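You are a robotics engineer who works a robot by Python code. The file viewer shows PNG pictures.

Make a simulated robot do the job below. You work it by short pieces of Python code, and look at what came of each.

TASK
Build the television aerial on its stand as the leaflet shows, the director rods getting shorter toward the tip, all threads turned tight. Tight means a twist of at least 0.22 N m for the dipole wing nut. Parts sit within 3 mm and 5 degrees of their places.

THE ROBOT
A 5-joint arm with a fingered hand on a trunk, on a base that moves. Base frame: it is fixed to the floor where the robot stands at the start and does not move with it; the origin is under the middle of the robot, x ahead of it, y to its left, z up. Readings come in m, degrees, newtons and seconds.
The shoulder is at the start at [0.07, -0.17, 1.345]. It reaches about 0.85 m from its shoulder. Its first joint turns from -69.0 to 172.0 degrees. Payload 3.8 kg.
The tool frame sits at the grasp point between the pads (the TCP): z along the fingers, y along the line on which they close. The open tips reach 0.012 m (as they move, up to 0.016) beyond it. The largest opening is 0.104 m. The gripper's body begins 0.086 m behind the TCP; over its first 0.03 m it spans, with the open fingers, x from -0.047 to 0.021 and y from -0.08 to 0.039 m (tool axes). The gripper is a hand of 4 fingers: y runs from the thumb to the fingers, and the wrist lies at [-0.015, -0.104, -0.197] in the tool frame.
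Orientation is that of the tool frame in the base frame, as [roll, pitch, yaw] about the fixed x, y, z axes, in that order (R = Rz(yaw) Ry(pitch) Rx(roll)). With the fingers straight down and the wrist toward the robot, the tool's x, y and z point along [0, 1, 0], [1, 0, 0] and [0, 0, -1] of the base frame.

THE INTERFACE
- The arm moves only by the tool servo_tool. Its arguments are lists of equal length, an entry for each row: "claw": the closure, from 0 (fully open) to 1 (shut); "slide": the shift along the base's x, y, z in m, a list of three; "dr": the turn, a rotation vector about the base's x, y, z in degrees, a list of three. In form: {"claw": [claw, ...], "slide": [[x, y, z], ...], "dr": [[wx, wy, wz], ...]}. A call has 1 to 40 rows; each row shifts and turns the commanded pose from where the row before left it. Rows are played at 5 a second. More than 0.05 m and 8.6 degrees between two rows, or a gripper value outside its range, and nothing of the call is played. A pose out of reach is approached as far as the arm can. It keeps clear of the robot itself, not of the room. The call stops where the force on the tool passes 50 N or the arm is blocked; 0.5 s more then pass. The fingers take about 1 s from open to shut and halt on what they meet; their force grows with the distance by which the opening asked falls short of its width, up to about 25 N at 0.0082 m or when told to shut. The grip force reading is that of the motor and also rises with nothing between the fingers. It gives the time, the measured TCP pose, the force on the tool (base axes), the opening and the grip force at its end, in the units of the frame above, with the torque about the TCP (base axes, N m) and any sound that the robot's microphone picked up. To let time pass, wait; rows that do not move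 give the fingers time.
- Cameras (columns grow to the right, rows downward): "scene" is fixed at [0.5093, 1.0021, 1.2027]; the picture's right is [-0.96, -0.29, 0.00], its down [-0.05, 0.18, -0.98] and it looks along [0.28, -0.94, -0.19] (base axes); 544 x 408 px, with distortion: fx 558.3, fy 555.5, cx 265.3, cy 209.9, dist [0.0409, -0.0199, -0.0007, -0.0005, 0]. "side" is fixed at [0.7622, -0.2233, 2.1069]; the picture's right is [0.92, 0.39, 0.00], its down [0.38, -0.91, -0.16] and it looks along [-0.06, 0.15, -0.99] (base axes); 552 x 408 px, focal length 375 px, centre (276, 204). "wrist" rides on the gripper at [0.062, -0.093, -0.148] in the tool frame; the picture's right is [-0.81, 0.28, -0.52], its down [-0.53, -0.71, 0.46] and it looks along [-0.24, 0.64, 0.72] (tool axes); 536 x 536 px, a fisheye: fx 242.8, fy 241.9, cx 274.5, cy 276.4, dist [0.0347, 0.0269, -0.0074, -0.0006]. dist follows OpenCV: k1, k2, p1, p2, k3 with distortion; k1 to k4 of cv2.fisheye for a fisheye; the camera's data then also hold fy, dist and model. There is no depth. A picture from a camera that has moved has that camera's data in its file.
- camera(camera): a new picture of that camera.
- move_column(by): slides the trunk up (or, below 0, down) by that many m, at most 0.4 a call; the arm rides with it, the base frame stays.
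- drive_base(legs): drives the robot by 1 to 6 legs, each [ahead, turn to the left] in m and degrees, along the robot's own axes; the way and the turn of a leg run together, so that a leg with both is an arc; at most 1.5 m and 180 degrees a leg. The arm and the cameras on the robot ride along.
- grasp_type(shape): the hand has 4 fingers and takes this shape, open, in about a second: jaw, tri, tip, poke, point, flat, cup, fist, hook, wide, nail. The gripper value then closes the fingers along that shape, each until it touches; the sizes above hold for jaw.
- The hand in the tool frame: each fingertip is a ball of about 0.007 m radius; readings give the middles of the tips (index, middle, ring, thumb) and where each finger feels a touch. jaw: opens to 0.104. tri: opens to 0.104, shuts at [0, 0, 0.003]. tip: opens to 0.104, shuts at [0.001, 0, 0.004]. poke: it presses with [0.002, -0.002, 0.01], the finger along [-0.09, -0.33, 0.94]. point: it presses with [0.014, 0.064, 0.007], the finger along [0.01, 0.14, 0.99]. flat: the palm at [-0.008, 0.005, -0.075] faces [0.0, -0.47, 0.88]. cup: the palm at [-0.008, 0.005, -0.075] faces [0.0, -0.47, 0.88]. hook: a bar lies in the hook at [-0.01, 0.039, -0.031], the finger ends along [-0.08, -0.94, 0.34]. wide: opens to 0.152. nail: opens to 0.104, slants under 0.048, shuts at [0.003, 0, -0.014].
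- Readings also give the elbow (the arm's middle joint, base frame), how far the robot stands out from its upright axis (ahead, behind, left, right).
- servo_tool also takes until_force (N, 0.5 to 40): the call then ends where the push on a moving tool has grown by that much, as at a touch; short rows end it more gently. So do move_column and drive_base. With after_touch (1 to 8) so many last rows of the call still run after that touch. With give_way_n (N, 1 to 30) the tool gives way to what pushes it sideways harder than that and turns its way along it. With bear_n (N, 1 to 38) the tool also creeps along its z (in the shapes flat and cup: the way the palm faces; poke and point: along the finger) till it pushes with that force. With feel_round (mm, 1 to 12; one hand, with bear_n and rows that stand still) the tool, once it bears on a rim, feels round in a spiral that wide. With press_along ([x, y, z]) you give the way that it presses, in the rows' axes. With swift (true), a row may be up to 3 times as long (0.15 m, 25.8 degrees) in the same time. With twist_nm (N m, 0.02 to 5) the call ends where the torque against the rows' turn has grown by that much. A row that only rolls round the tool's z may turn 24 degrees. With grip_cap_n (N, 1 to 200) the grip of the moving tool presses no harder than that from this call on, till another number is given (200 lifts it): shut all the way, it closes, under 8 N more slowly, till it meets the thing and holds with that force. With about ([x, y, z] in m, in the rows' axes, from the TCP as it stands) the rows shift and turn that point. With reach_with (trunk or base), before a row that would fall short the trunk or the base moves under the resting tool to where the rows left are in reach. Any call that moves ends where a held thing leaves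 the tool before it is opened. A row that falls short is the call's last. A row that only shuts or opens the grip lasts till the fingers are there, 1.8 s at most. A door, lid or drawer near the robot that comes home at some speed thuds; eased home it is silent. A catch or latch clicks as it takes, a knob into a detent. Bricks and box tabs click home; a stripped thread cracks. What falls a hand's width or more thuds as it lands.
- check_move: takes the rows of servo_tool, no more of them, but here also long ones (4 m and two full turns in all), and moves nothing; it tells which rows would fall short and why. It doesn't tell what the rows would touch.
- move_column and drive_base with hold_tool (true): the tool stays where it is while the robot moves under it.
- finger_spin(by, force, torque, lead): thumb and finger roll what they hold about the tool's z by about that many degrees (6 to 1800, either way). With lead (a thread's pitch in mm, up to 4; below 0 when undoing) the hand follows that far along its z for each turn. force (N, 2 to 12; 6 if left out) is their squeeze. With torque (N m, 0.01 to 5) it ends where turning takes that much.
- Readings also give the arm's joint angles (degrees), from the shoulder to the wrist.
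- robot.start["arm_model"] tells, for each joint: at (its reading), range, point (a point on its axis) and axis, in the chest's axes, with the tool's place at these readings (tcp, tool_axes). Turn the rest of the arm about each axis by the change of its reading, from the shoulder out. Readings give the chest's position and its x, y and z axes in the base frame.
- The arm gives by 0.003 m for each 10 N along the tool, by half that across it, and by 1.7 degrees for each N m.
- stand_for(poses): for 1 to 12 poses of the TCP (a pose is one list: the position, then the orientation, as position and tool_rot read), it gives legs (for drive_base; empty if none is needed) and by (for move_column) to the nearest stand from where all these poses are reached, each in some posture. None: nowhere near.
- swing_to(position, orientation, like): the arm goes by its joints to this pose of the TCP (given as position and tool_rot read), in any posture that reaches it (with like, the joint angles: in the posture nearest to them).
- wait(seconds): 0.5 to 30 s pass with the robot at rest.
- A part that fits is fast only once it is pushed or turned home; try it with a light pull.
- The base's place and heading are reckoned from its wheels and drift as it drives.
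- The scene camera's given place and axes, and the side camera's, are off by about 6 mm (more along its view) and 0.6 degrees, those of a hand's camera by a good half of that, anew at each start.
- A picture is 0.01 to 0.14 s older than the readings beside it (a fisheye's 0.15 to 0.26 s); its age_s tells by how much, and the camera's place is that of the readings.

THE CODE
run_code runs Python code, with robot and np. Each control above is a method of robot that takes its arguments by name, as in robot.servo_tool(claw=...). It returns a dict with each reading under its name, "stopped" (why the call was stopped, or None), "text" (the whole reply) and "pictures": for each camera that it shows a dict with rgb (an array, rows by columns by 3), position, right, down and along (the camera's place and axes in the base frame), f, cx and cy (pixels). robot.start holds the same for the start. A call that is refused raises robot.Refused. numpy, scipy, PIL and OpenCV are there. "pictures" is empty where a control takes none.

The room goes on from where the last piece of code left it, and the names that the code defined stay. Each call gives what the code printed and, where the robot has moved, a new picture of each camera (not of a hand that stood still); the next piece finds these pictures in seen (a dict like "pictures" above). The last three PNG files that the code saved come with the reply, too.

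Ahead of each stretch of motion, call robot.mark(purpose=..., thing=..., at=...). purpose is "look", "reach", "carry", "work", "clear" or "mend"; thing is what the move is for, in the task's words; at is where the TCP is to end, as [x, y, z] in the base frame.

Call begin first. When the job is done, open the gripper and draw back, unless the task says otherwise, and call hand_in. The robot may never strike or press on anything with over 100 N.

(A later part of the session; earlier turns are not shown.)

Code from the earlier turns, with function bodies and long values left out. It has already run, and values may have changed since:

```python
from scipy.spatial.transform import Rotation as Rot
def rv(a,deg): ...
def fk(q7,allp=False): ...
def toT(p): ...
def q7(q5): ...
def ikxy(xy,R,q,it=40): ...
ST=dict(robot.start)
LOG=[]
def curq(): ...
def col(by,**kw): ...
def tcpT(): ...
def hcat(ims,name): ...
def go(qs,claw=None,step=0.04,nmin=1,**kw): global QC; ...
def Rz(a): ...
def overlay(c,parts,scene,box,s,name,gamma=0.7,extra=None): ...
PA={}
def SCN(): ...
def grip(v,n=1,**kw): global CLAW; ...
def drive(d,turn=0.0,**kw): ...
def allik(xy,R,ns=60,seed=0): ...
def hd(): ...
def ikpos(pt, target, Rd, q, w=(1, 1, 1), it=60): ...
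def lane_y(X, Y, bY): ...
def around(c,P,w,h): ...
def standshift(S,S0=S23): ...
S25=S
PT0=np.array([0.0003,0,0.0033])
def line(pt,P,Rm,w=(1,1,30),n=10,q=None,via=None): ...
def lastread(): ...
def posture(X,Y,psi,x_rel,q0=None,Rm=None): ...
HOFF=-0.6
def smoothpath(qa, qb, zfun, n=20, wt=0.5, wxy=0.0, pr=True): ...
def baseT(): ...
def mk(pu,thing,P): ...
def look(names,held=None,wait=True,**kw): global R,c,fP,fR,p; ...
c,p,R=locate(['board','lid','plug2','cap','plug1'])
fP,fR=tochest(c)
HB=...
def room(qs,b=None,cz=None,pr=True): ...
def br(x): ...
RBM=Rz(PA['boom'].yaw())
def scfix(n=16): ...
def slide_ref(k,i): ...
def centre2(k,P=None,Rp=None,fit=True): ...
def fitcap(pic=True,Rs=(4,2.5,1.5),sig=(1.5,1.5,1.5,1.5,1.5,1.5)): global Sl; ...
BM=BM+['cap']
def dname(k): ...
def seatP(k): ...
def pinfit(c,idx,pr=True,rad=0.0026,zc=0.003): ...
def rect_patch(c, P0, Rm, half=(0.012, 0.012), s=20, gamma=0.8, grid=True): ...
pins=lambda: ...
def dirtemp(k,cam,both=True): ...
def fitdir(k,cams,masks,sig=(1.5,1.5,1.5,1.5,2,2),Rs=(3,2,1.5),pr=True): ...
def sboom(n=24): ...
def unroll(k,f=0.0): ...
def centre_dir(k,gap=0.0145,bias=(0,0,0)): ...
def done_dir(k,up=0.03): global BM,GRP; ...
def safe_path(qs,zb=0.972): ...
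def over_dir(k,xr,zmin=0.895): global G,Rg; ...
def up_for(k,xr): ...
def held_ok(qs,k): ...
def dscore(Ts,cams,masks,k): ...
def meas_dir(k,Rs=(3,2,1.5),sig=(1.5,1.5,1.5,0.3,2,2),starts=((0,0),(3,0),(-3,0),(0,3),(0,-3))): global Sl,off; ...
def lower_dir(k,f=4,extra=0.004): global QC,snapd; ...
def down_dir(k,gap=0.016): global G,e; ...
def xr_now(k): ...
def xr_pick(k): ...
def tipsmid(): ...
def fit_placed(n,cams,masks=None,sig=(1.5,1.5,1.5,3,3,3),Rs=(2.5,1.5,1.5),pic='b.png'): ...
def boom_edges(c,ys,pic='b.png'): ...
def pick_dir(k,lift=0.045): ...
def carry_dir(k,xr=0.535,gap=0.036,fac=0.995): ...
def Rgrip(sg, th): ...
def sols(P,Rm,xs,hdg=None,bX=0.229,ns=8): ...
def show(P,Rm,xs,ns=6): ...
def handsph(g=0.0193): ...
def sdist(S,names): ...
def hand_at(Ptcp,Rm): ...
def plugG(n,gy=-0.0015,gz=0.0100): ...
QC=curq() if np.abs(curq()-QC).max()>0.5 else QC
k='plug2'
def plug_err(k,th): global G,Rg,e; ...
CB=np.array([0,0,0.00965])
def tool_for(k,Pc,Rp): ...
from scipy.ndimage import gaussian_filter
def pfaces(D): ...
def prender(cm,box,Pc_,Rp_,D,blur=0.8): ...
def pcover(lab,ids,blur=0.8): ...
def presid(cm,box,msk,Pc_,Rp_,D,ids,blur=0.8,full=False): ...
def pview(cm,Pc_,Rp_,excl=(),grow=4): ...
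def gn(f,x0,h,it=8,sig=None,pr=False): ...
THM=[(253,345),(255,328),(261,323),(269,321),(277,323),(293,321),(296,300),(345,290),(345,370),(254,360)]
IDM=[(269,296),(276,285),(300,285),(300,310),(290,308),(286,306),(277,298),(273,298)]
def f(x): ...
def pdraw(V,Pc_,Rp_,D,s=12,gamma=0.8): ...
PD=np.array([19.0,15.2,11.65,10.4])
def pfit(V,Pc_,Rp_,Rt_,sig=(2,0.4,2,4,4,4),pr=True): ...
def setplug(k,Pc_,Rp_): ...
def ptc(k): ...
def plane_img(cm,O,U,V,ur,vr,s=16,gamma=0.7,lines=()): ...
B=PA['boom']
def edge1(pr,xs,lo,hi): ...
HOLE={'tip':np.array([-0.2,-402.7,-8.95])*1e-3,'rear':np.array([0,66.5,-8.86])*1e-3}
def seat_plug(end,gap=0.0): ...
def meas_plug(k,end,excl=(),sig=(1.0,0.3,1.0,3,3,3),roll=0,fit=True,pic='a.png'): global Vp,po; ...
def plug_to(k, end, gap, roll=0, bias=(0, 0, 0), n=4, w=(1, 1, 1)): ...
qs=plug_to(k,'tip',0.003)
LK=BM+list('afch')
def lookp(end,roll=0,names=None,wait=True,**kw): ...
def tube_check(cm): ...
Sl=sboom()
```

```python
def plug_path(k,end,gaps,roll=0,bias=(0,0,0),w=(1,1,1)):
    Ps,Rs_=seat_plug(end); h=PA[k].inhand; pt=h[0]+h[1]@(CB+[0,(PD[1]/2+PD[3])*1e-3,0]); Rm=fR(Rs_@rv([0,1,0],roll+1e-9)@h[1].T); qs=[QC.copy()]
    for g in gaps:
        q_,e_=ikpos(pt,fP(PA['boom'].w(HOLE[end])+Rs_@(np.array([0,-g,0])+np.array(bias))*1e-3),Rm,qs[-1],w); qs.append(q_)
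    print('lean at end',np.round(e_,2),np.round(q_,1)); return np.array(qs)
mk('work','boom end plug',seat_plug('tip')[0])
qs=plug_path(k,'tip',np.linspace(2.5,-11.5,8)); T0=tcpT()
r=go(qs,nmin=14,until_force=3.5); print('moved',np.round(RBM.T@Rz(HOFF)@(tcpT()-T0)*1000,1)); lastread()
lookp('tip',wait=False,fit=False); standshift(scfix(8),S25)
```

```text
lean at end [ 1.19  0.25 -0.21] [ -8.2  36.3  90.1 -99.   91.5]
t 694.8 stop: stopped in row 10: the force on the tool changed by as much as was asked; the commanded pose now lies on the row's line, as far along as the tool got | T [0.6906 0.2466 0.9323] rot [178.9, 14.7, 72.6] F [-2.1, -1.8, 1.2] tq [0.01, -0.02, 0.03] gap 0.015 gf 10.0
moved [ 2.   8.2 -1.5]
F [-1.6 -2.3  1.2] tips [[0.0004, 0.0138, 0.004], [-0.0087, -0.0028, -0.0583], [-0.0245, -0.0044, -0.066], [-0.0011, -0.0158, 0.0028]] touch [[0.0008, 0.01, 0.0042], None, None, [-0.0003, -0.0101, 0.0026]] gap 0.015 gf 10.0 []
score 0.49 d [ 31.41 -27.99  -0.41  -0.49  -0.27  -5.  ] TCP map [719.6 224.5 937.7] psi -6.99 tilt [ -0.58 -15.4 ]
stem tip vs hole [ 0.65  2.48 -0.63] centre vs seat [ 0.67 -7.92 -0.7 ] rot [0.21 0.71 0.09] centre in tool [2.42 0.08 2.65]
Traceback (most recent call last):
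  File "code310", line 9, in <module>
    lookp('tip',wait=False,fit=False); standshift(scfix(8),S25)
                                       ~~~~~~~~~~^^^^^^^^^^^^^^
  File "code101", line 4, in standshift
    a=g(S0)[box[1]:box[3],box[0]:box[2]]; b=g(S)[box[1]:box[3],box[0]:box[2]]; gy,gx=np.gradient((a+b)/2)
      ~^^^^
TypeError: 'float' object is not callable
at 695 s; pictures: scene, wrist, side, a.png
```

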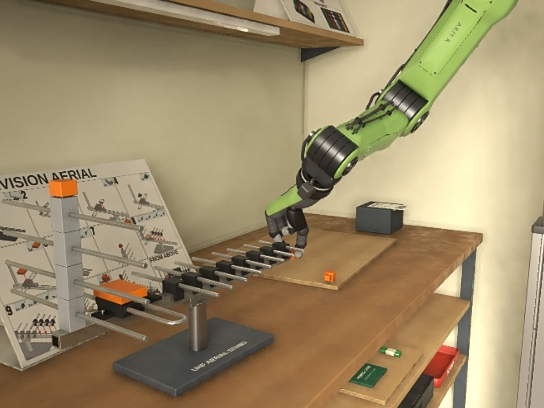

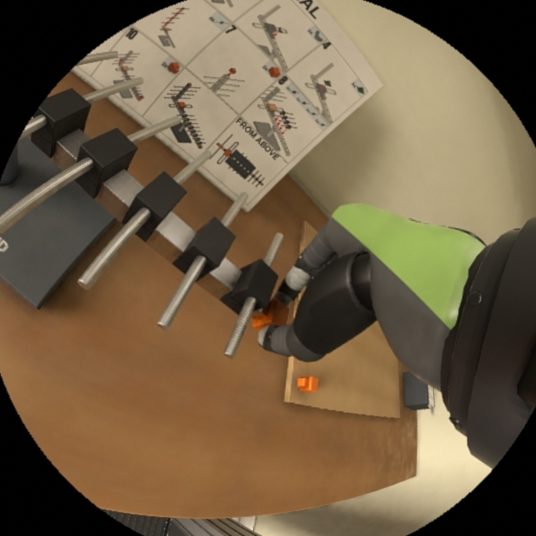

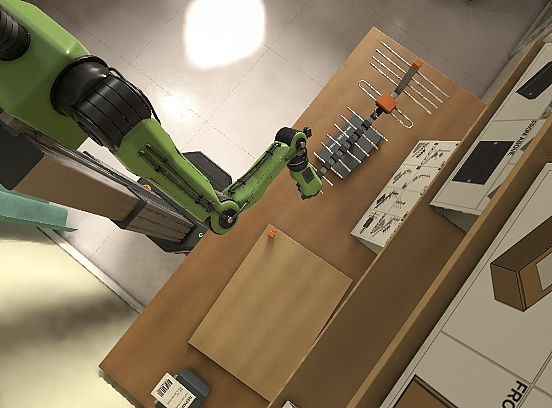

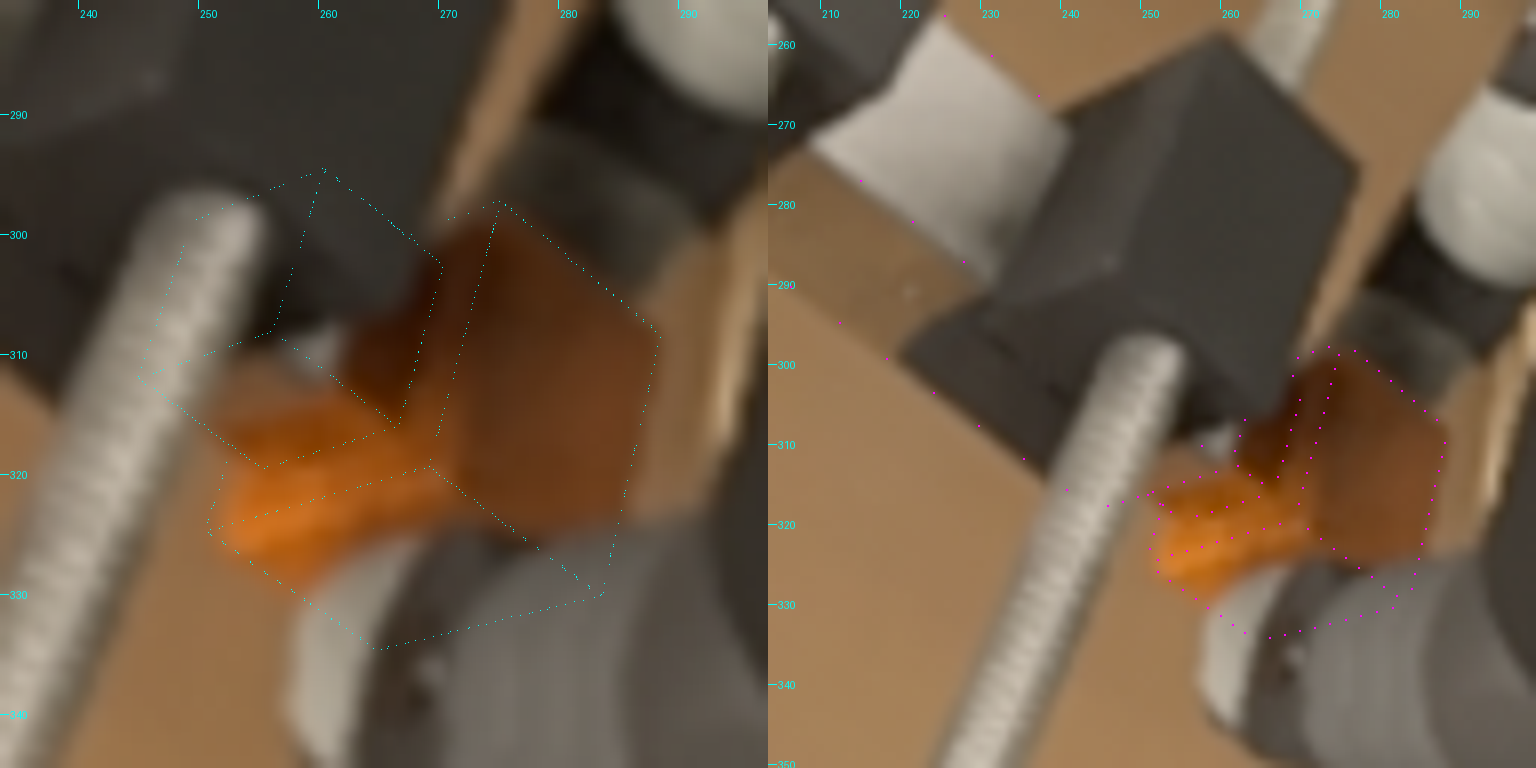

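```python
def Fb(key='contact_force'): return np.round(RBM.T@Rz(HOFF)@toT(ST[key]),1)
print('F boom axes',Fb())
qs=plug_path(k,'tip',np.linspace(-3.0,-11.5,6),bias=(-0.4,0,0.3)); T0=tcpT()
r=go(qs,nmin=10,until_force=5); print('moved',np.round(RBM.T@Rz(HOFF)@(tcpT()-T0)*1000,1),'F',Fb()); lastread()
lookp('tip',wait=False,fit=False)
```

```text
F boom axes [-1.6 -2.3  1.2]
lean at end [ 1.24  0.26 -0.22] [ -7.9  36.   89.7 -99.1  91.3]
t 697.0 stop: stopped in row 9: the force on the tool changed by as much as was asked; the commanded pose now lies on the row's line, as far along as the tool got | T [0.6889 0.2486 0.933 ] rot [179.2, 15.0, 71.9] F [-0.5, -3.7, -0.1] tq [-0.03, -0.03, 0.01] gap 0.0144 gf 10.0
moved [-1.7  2.   0.7] F [ 0.4 -3.7 -0.1]
F [ 0.5 -3.7 -0.1] tips [[0.0004, 0.0138, 0.004], [-0.0087, -0.0028, -0.0583], [-0.0245, -0.0044, -0.066], [-0.0016, -0.0154, 0.0028]] touch [[-0.0002, 0.0098, 0.0038], None, None, [-0.0012, -0.0105, 0.0026]] gap 0.0144 gf 10.0 []
score 0.48 d [ 32.91 -28.15  -0.36  -0.45  -0.43  -5.05] TCP map [719.1 227.2 937.6] psi -7.72 tilt [ -1.01 -15.47]
stem tip vs hole [ 0.24  5.14 -0.79] centre vs seat [ 0.04 -5.26 -0.83] rot [ 0.12  0.95 -0.64] centre in tool [2.42 0.08 2.65]
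at 697 s; pictures: scene, wrist, side, a.png
```

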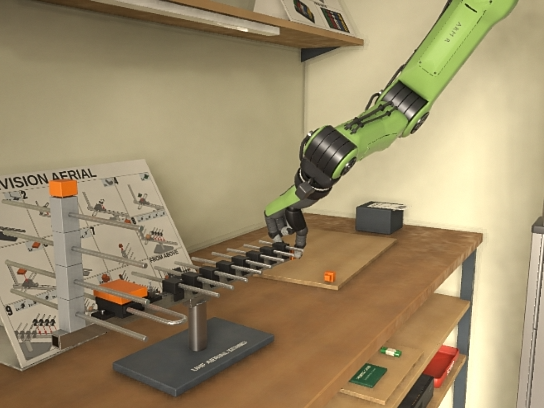

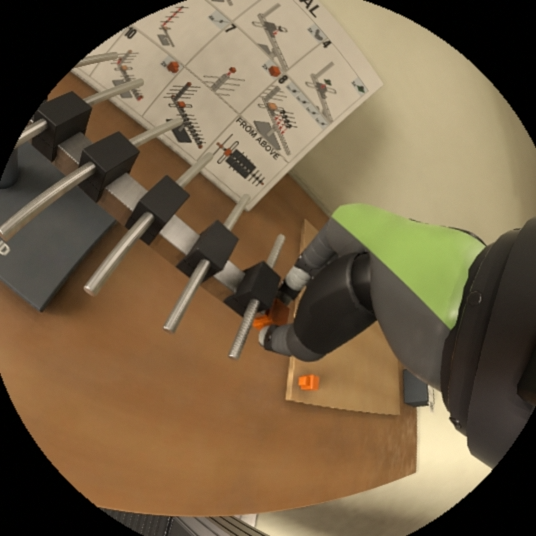

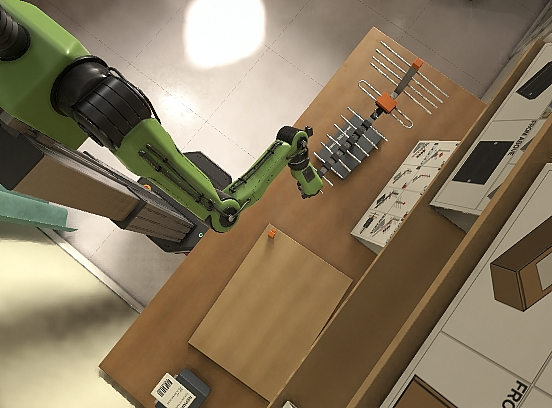

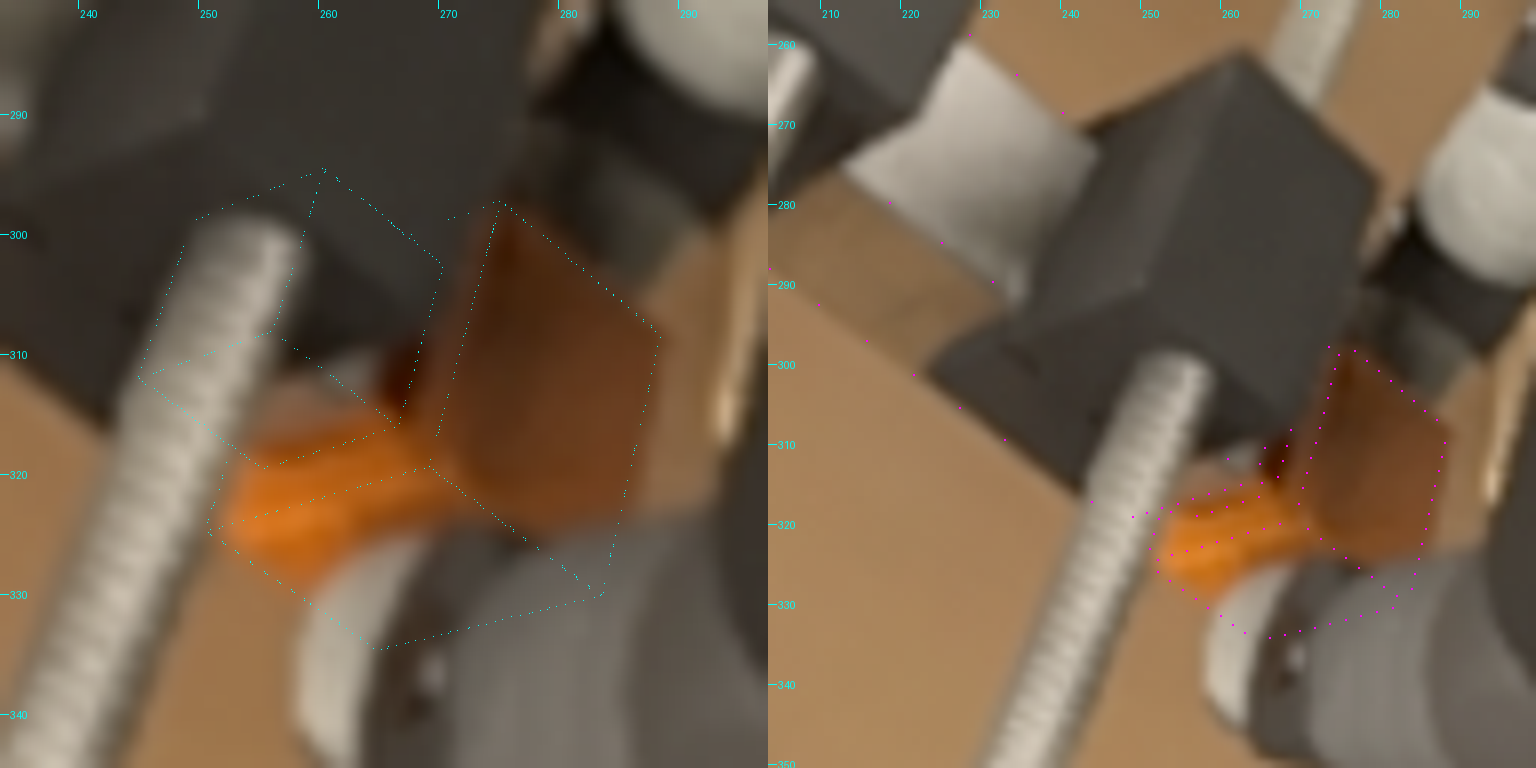

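```python
g=lambda S:gaussian_filter(np.asarray(S.get('rgbf',S['rgb']),float).mean(2),1.0)
standshift(scfix(8),S25)
qs=plug_path(k,'tip',np.linspace(-6.0,-14.0,6),bias=(0,0,-0.2)); T0=tcpT()
grip(1.0,1,grip_cap_n=20); print(Fb())
r=go(qs,nmin=9,until_force=7); print('moved',np.round(RBM.T@Rz(HOFF)@(tcpT()-T0)*1000,1),'F',Fb()); lastread()
lookp('tip',wait=False,fit=False); standshift(scfix(8),S25)
```

```text
shift px (post top, stand plate, boom tip, box) [[0.35, 0.18], [-0.11, 0.06], [1.07, 0.45], [1.05, 0.58]]
lean at end [ 1.45  0.32 -0.26] [ -7.3  35.9  89.2 -99.1  90.9]
t 697.7 stop: None | T [0.6886 0.2484 0.9331] rot [179.2, 15.0, 72.0] F [-2.2, -3.3, 0.4] tq [-0.02, 0.03, 0.0] gap 0.0135 gf 19.8
tips [[0.0004, 0.0138, 0.004], [-0.0087, -0.0038, -0.0585], [-0.0253, -0.0038, -0.0658], [-0.0011, -0.0134, 0.002]] touch [[0.0004, 0.0105, 0.0043], None, None, [0.0002, -0.0101, 0.0038]]
[-1.3 -3.7  0.4]
centred by [-0.6  0.8 -0.7]
t 699.8 stop: stopped in row 8: the force on the tool changed by as much as was asked; the commanded pose now lies on the row's line, as far along as the tool got | T [0.6886 0.2496 0.9338] rot [179.4, 15.2, 72.6] F [-1.0, -4.4, 0.1] tq [-0.01, 0.0, -0.01] gap 0.0133 gf 19.8
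moved [-0.3  1.1  0.8] F [ 0.1 -4.5  0.1]
F [ 0.2 -4.5  0.1] tips [[0.0004, 0.0138, 0.004], [-0.0091, -0.0017, -0.0583], [-0.0246, -0.0037, -0.0658], [-0.0011, -0.0134, 0.002]] touch [[0.001, 0.0104, 0.0044], None, None, [-0.0002, -0.0089, 0.0034]] gap 0.0133 gf 19.8 []
score 0.47 d [ 33.23 -26.97  -0.66  -0.39  -0.29  -4.95] TCP map [718.7 228.4 937.9] psi -7.03 tilt [ -1.07 -15.64]
stem tip vs hole [-0.5   6.28 -0.59] centre vs seat [-0.49 -4.12 -0.57] rot [-0.07  1.18  0.04] centre in tool [2.42 0.08 2.65]
shift px (post top, stand plate, boom tip, box) [[0.34, 0.17], [-0.13, 0.07], [1.08, 0.45], [1.08, 0.58]]
at 700 s; pictures: scene, wrist, side, a.png
```

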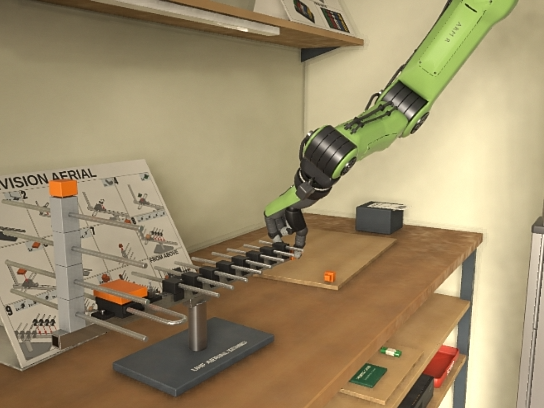

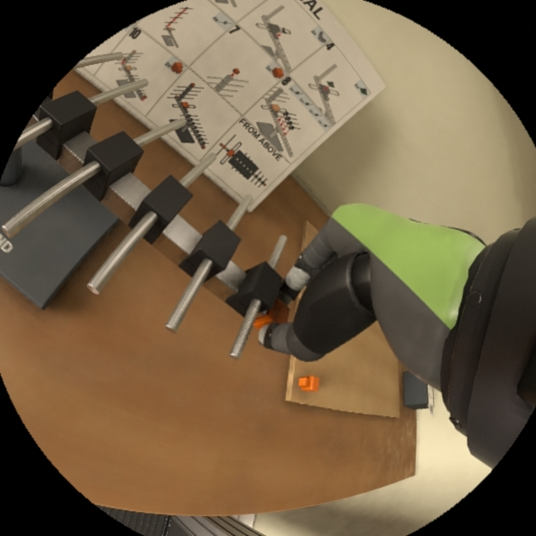

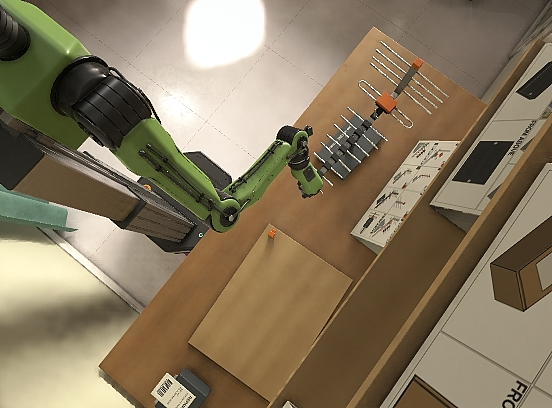

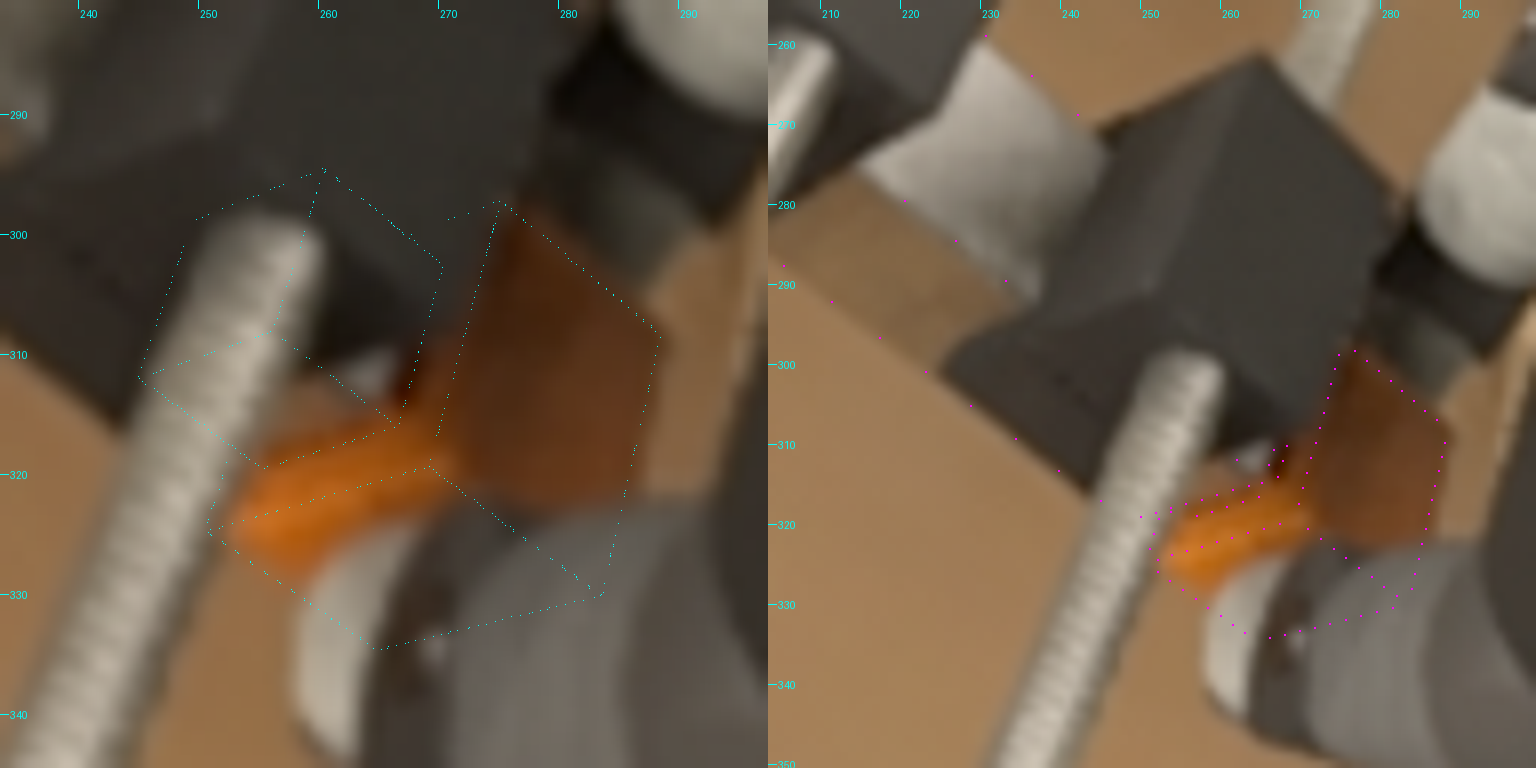

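```python
g=lambda S:(lambda I:gaussian_filter(I,0.8)-gaussian_filter(I,4))(np.asarray(S.get('rgbf',S['rgb']),float).mean(2))
standshift(scfix(8),S25)
TL=17
def Rpin(tl): y=np.array([0,np.cos(np.radians(tl)),np.sin(np.radians(tl))]); z=np.array([0,np.sin(np.radians(tl)),-np.cos(np.radians(tl))]); return RBM@np.c_[np.cross(y,z),y,z]
Rq=Rpin(TL); Gq=B.w([0,-0.4000,-0.0015]); print(np.round(Rq,2))
xy=lane_y(Gq[0],Gq[1],baseT()[1]); print(xy)
for q_,z_ in allik(xy,Rz(-hd())@Rq,ns=20): print(np.round(q_),round(z_,3),'chest',round(Gq[2]-z_-0.005,3))
for xr in (0.25,0.35,0.4,0.45):
    for q_,z_ in allik([xr,xy[1]],Rz(-hd())@Rq,ns=10): print(xr,np.round(q_),round(z_,3),'chest',round(Gq[2]-z_-0.005,3))
print(ST['chest position'][2])
T_=[]
for l in LOG:
    if isinstance(l,dict) and l.get('shape')=='tip' and 'fingertips' in l and l.get('gripper_force',9)<0.5: T_.append(np.r_[l['finger_gap'],l['fingertips'][0],l['fingertips'][3],l['fingertips'][1]])
T_=np.array(T_); T_=T_[np.argsort(T_[:,0])]; _,i=np.unique(np.round(T_[:,0]*250),return_index=True); print(np.round(T_[i]*1000,1))
```

```text
shift px (post top, stand plate, boom tip, box) [[-0.06, -0.01], [-0.11, 0.05], [0.47, 0.06], [-0.35, -0.29]]
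[[-1.    0.07  0.02]
 [ 0.08  0.95  0.29]
 [ 0.    0.29 -0.96]]
[ 0.3026 -0.4899]
[-33.  46.  73.  13.  48.] -0.58 chest 1.518
0.25 [-32.  40.  62.  23.  43.] -0.621 chest 1.559
0.35 [-34.  53.  83.   3.  56.] -0.529 chest 1.467
0.4 [-35.  65.  92.  -6.  67.] -0.462 chest 1.4
0.45 [-35.  80.  98. -11.  82.] -0.389 chest 1.326
0.45 [ 139.   33.   30. -114.  -30.] 0.318 chest 0.62
1.4681
[[ 12.2   1.2  14.    3.8  -7.9 -17.3   2.2  -8.   -3.5 -48.8]
 [ 14.9  -0.6  14.4   4.3   0.4 -16.5   3.6  -9.   -4.1 -46.9]
 [ 18.3   0.6  15.1   4.7  -0.9 -19.3   3.   -7.8  -1.6 -58.9]
 [ 22.1   0.1  17.9   4.3  -0.1 -18.7   3.2  -8.9  -2.3 -46.9]
 [ 26.3   0.8  20.1   3.8   0.2 -20.    3.6  -9.1  -3.3 -47.4]
 [ 30.9   1.2  22.2   3.5   0.4 -23.    3.4  -9.2  -5.1 -49.1]
 [ 36.1   0.4  26.7   3.4   0.9 -22.9   3.2  -8.6  -2.8 -46.4]
 [ 38.2   0.4  26.7   3.4   0.4 -27.7   3.1  -8.6  -2.8 -46.4]
 [ 93.8   2.1  54.1   3.3   0.4 -58.9   1.9 -10.4  -4.1 -44. ]
 [ 97.1   1.1  56.3   3.    0.3 -59.2   2.2 -10.5  -3.9 -43.1]]
at 700 s; pictures: none, as the robot has not moved
```

```python
PA[k].inhand=None; Ps,Rs_=seat_plug('tip',0.005); PA[k].R=Rs_.copy(); PA[k].t=Ps-Rs_@CB
mk('clear','boom end plug',p+[0,-0.087,0])
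grip(0.70,2,grip_cap_n=8); print(Fb())
qA,zA,dA,xyA=posture(Gq[0],Gq[1],0,0.39,q0=[-35,65,92,-6,67],Rm=Rq); print(qA,zA,dA,Gq[2]-zA-0.005)
drive(dA*0.99); QC=curq()
look(LK); lastread()
Vp=pview(c,PA[k].w(CB),PA[k].R); overlay(c,[PA[k],B],SCN(),around(c,PA[k].w(CB),80,80),12,'a.png')
Sl=sboom(); overlay(Sl,[PA[k],B],SCN(),around(Sl,PA[k].w([0,0.006,0.012]),44,34),20,'b.png')
```

```text
t 701.7 stop: None | T [0.6885 0.2501 0.9336] rot [179.4, 15.2, 72.6] F [-0.8, -0.5, -0.1] tq [0.02, 0.0, 0.0] gap 0.0315 gf 0.0
tips [[0.0002, 0.0234, 0.0041], [-0.0082, -0.0029, -0.0496], [-0.0252, -0.0067, -0.0547], [-0.0003, -0.0244, 0.0025]] touch None
[-0.6 -0.7 -0.1]
[-34.3511  62.1006  90.4477  -4.1243  64.4293] -0.47648428573315316 -0.09035279808414867 1.4142635409566062
t 703.5 stop: None | T [0.6952 0.1622 0.9307] rot [179.3, 15.2, 72.7] F [0.6, 1.0, 0.0] tq [-0.02, 0.01, 0.01] gap 0.0313 gf 0.0
base T [ 0.2322 -0.1605  1.4683] heading 94.59
score 0.55 d [ 24.77 -28.27   0.34  -0.52  -0.3   -5.09] TCP map [716.8 139.7 938.8] psi -7.14 tilt [ -1.12 -15.75]
F [ 0.  -0.5  0.2] tips [[0.0002, 0.0234, 0.0041], [-0.0079, -0.0028, -0.0473], [-0.0252, -0.0067, -0.0547], [-0.0003, -0.0244, 0.0025]] touch None gap 0.0313 gf 0.0 []
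at 704 s; pictures: scene, wrist, side, a.png, b.png
```

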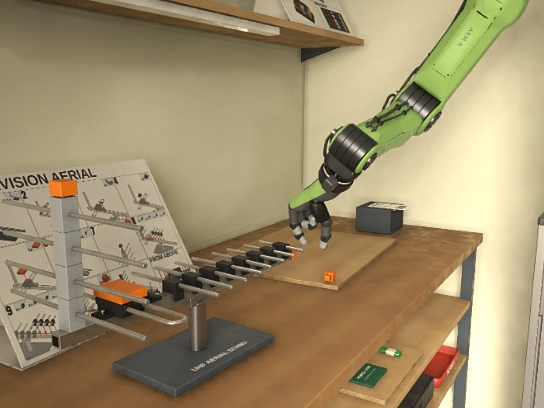

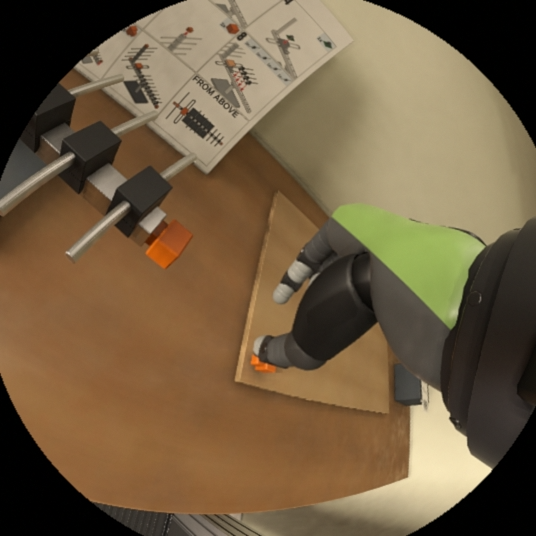

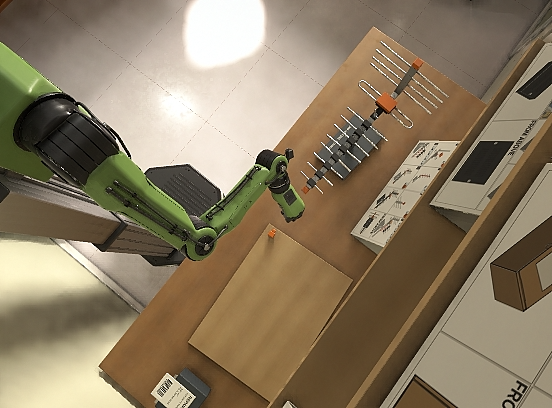

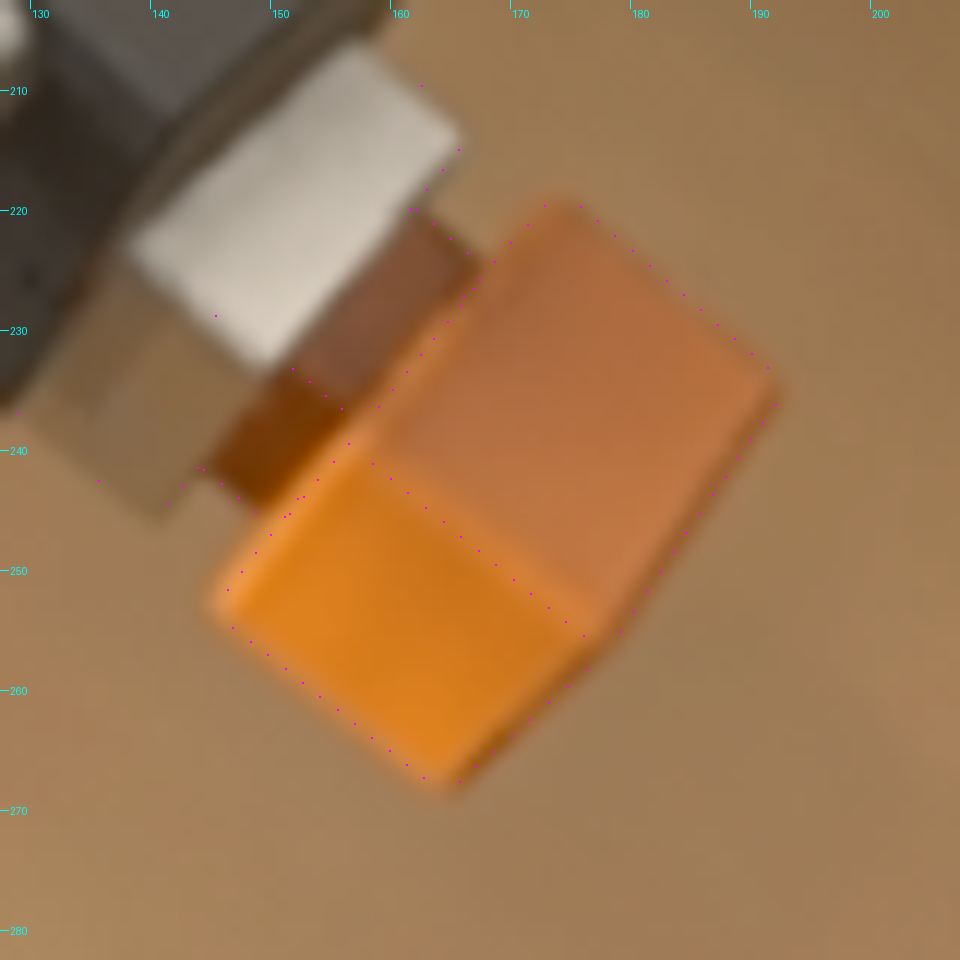

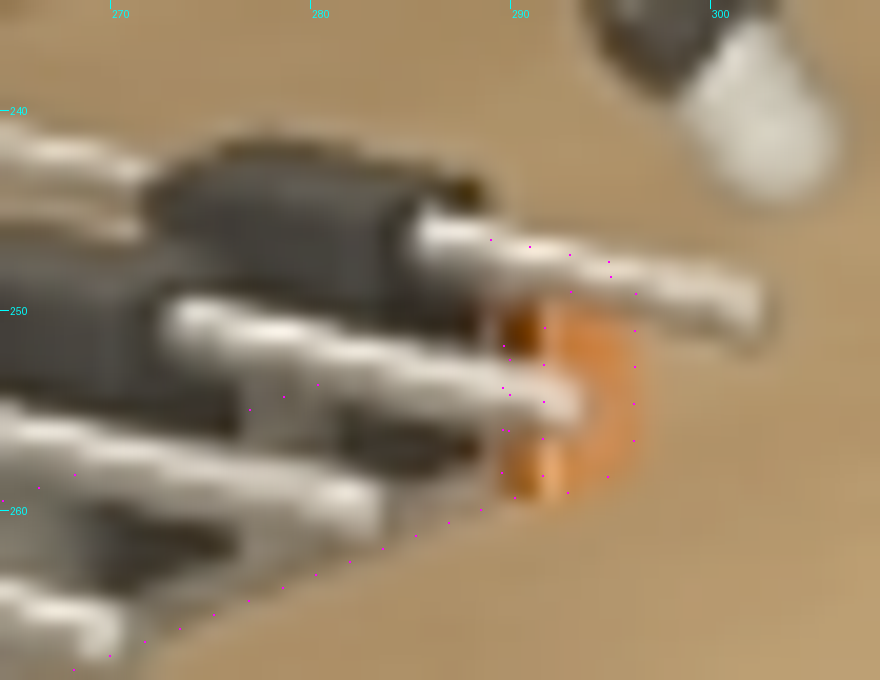

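```python
def handsph(g=0.0193):
    a=g/2+0.007; S=[]; w=np.clip((g-0.02)/0.085,0,1)
    ki=np.array([0.006,a+0.027*(1-w)+0.002*w,-0.032-0.008*w]); kt=np.array([0,-a-0.009*(1-w)+0.005*w,-0.042])
    for t in np.linspace(0,1,5):
        S.append(np.r_[np.array([0.0007,a,0.004])*(1-t)+ki*t,0.007+0.003*t]); S.append(np.r_[np.array([0,-a,0.003])*(1-t)+kt*t,0.007+0.004*t])
    S+=[[0.008,0.042+0.008*w,-0.055,0.013],[0.008,0.035,-0.08,0.016],[0,-0.03-0.015*w,-0.065,0.016],[-0.011,0.028,-0.035,0.011],[-0.028,0.026,-0.04,0.011],[-0.008,-0.003,-0.047,0.008],[-0.025,-0.004,-0.055,0.008],[-0.03,0.03,-0.075,0.017]]
    return np.vstack([S,HB[4:8]])
def q2map(q):
    Rc=fR(np.eye(3)); p_,R_=fk(q7(q)); return Rc.T@(p_-fP(np.zeros(3))),Rc.T@R_
def hclear(qs,gs,names,dz=0,shift=(0,0,0)):
    best={}
    for i,(q_,g_) in enumerate(zip(qs,gs)):
        p_,R_=q2map(q_); S=handsph(g_); S[:,:3]=p_+[0,0,dz]+np.array(shift)+S[:,:3]@R_.T
        for n,(d_,j) in sdist(S,names).items():
            if n not in best or d_<best[n][0]: best[n]=(d_,j,i)
        best['table']=min(best.get('table',(999,)),(round(float((S[:,2]-S[:,3]).min()-0.8358)*1000,1),i))
    return best
Gq=B.w([0,-0.4000,-0.0015]); Rc=fR(Rq); qA,zA=ikxy((fP(Gq)-Rc@PT0)[:2],Rc,np.array([-35,62,90,-4,64.]),it=80)
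pA,RA=q2map(qA); hov=(pA+RA@PT0-Gq)[2]; print(np.round(qA,1),'hover',hov)
z0=fk(q7(QC))[0][2]; qs=smoothpath(QC,qA,lambda t:z0+(zA-z0)*min(1,t/0.6)-0.002,wt=0.1,wxy=0.1); room(qs)
gs=np.linspace(0.032,0.053,len(qs)); print(hclear(qs,gs,['a','f','c','h','boom',k]))
print(hclear([qA],[0.053],['a','f','c','boom',k],dz=-hov))
```

```text
[-35.   63.2  90.3  -3.2  65.8] hover 0.05987892145869034
z [-0.534 -0.531 -0.526 -0.521 -0.515 -0.509 -0.503 -0.496 -0.491 -0.485
 -0.481 -0.478 -0.476 -0.475 -0.475 -0.475 -0.475 -0.476 -0.476 -0.475
 -0.474]
x [0.29 0.29 0.3  0.3  0.31 0.32 0.32 0.33 0.34 0.35 0.35 0.36 0.36 0.37
 0.37 0.38 0.38 0.38 0.39 0.39 0.39]
y [-0.49 -0.49 -0.49 -0.5  -0.5  -0.5  -0.5  -0.5  -0.5  -0.5  -0.49 -0.49
 -0.49 -0.49 -0.49 -0.49 -0.49 -0.49 -0.49 -0.49 -0.49]
lean [15. 13. 11. 10.  9.  8.  7.  7.  8.  8.  9. 10. 10. 11. 11. 12. 12. 13.
 14. 15. 17.]
room {'shelf': 0.167, 'leaf': 0.213, 'wall': 0.416, 'back': 0.388}
{'a': (35.3, 0, 9), 'f': (42.9, 0, 17), 'c': (61.0, 0, 19), 'h': (90.5, 0, 20), 'boom': (44.9, 0, 8), 'plug2': (34.8, 0, 7), 'table': (99.5, 0)}
{'a': (6.2, 0, 0), 'f': (-2.0, 2, 0), 'c': (35.1, 2, 0), 'boom': (1.1, 0, 0), 'plug2': (-2.2, 1, 0), 'table': (90.7, 0)}
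at 704 s; pictures: none, as the robot has not moved
```

```python
print(np.round(RBM.T@(pA+RA@PT0-Gq)*1000,1),np.round(Rot.from_matrix(fR(np.eye(3))@Rz(hd())).as_rotvec(degrees=True),2))
print(np.round(B.l(PA['a'].t)*1000,1),np.round(B.l(PA['f'].t)*1000,1),np.round(B.l(PA[k].w(CB))*1000,1))
S=handsph(0.053); S[:,:3]=pA+[0,0,-hov]+S[:,:3]@RA.T; print(np.round(B.l(S[:6,:3])*1000,1))
```

```text
[-11.7   4.8  59.9] [ 0.62 -0.24 -0.11]
[  -0.  -385.9  -11.5] [  -0.  -347.9  -11.5] [  -0.3 -415.3   -9.1]
[[ -12.3 -362.9    7.4]
 [ -11.1 -427.4  -10.8]
 [ -13.6 -361.6   18. ]
 [ -11.1 -431.5   -0.2]
 [ -15.  -360.2   28.6]
 [ -11.1 -435.6   10.3]]
at 704 s; pictures: none, as the robot has not moved
```

```python
def q2map(q):
    p_,R_=fk(q7(q)); H=Rz(hd()); p0,R0=fk(q7(QC)); return H@(p_-fP(np.zeros(3))),H@R_@(R0.T@H.T@(H@fR(np.eye(3)).T@np.eye(3)).T.T@np.eye(3) if False else np.eye(3))
def q2map(q):
    p_,R_=fk(q7(q)); H=Rz(hd()); C_=H.T@fR(H@np.eye(3))@np.eye(3); Cc=fR(H)   # fR(M)=H.T M K
    return H@(p_-fP(np.zeros(3))),H@R_@Cc.T
pA,RA=q2map(qA); hov=(pA+RA@PT0-Gq)[2]; print(np.round(RBM.T@(pA+RA@PT0-Gq)*1000,1),np.round(Rot.from_matrix(RA@Rq.T).as_rotvec(degrees=True),2))
cl=hclear(qs,gs,['a','f','c','h','boom',k]); print(cl); print(hclear([qA],[0.053],['a','f','c','boom',k],dz=-hov))
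assert min(v[0] for v in cl.values())>20
mk('reach','boom end plug',Gq)
r=go(qs,claw=0.505,step=0.035); assert r['stopped'] is None
look(LK+[k]); lastread()
def tips_local(): return np.round(B.l(p+np.array(ST['fingertips'])[[0,3]]@R.T)*1000,1)
print(tips_local()); overlay(c,[PA[n] for n in LK+[k]],SCN(),around(c,Gq,200,200),4,'a.png')
```

```text
[ 0.   0.  53.2] [-0.  0.  0.]
{'a': (32.3, 0, 11), 'f': (38.0, 0, 18), 'c': (59.9, 0, 19), 'h': (91.4, 0, 20), 'boom': (44.1, 0, 9), 'plug2': (35.6, 1, 19), 'table': (92.3, 0)}
{'a': (2.1, 0, 0), 'f': (2.4, 2, 0), 'c': (39.9, 4, 0), 'boom': (0.6, 0, 0), 'plug2': (2.3, 1, 0), 'table': (90.5, 0)}
centred by [-0.  -0.1  0.1]
t 707.7 stop: None | T [0.6903 0.266  0.9936] rot [163.0, -0.6, 166.0] F [0.2, -0.1, 0.3] tq [-0.02, 0.02, 0.04] gap 0.0509 gf 0.1
score 0.46 d [ 33.42 -21.54   0.63  -0.29  -0.53  -4.99] TCP map [720.5 242.7 999.1] psi 86.01 tilt [ 1.2  16.51]
F [-0.  -0.2 -0.1] tips [[0.0, 0.0327, 0.004], [-0.0079, -0.0028, -0.0473], [-0.0252, -0.0067, -0.0547], [0.0004, -0.0338, 0.0031]] touch None gap 0.0509 gf 0.0 []
[[  -0.6 -369.1   60.3]
 [  -0.5 -433.1   42.2]]
at 708 s; pictures: scene, wrist, side, a.png
```

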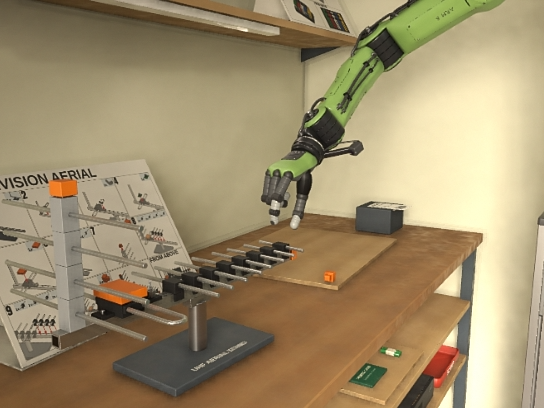

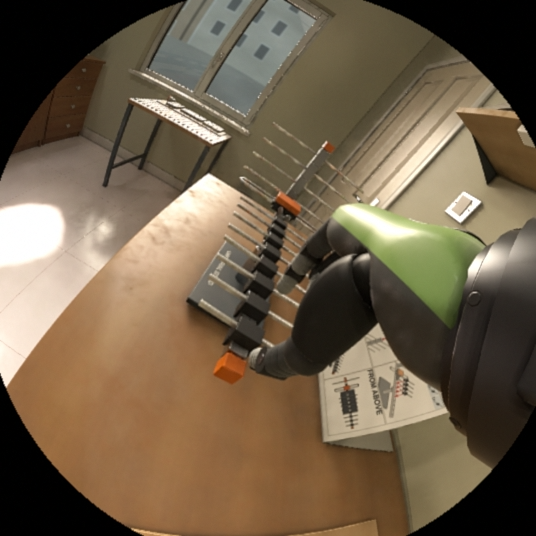

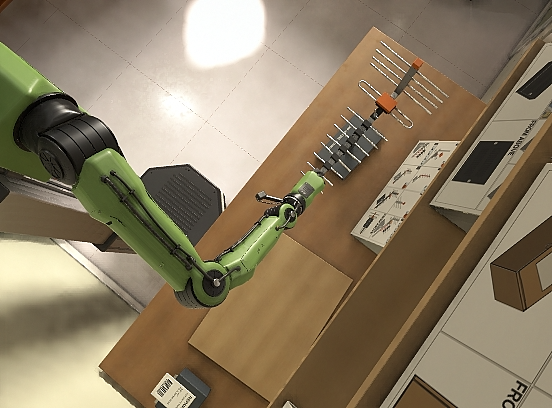

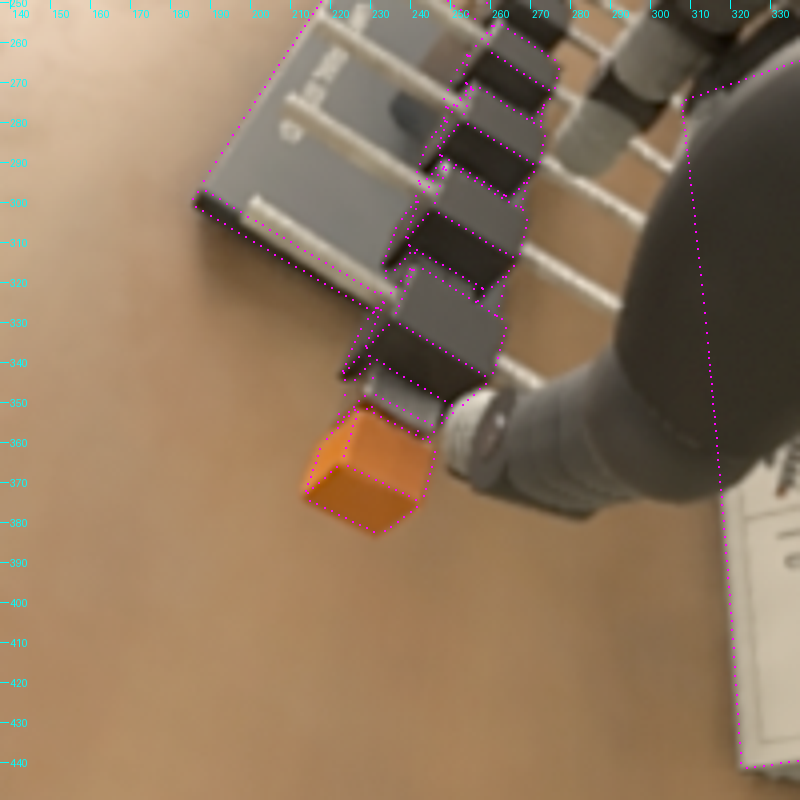

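```python
P_=p+R@PT0; qs=line(PT0,P_+RBM@np.array([0.0003,0.0013,-0.002]),Rq,w=(1,1,1),n=2); go(qs,nmin=2)
col(-0.024); look(LK+[k]); print(tips_local(),Fb())
overlay(c,[PA[n] for n in LK+[k]],SCN(),around(c,Gq,140,140),6,'a.png')
```

```text
gives max [0. 0. 0.] last [-0. -0.  0.] q [-34.  62.  90.  -3.  65.]
t 708.9 stop: None | T [0.6896 0.2659 0.9915] rot [162.9, -0.6, 165.3] F [0.0, 0.6, -0.7] tq [-0.03, -0.03, -0.01] gap 0.0509 gf 0.1
t 709.7 stop: None | T [0.6913 0.2683 0.9658] rot [163.0, -0.6, 165.4] F [-0.4, -0.3, 0.2] tq [0.02, -0.02, 0.02] gap 0.0509 gf 0.1
score 0.44 d [ 35.12 -22.02   1.11  -0.2   -0.63  -5.03] TCP map [720.9 243.7 973.3] psi 85.49 tilt [ 1.34 16.6 ]
[[   0.  -368.1   34.6]
 [  -0.5 -432.1   16.4]] [ 0.6 -0.7 -0.1]
at 710 s; pictures: scene, wrist, side, a.png
```

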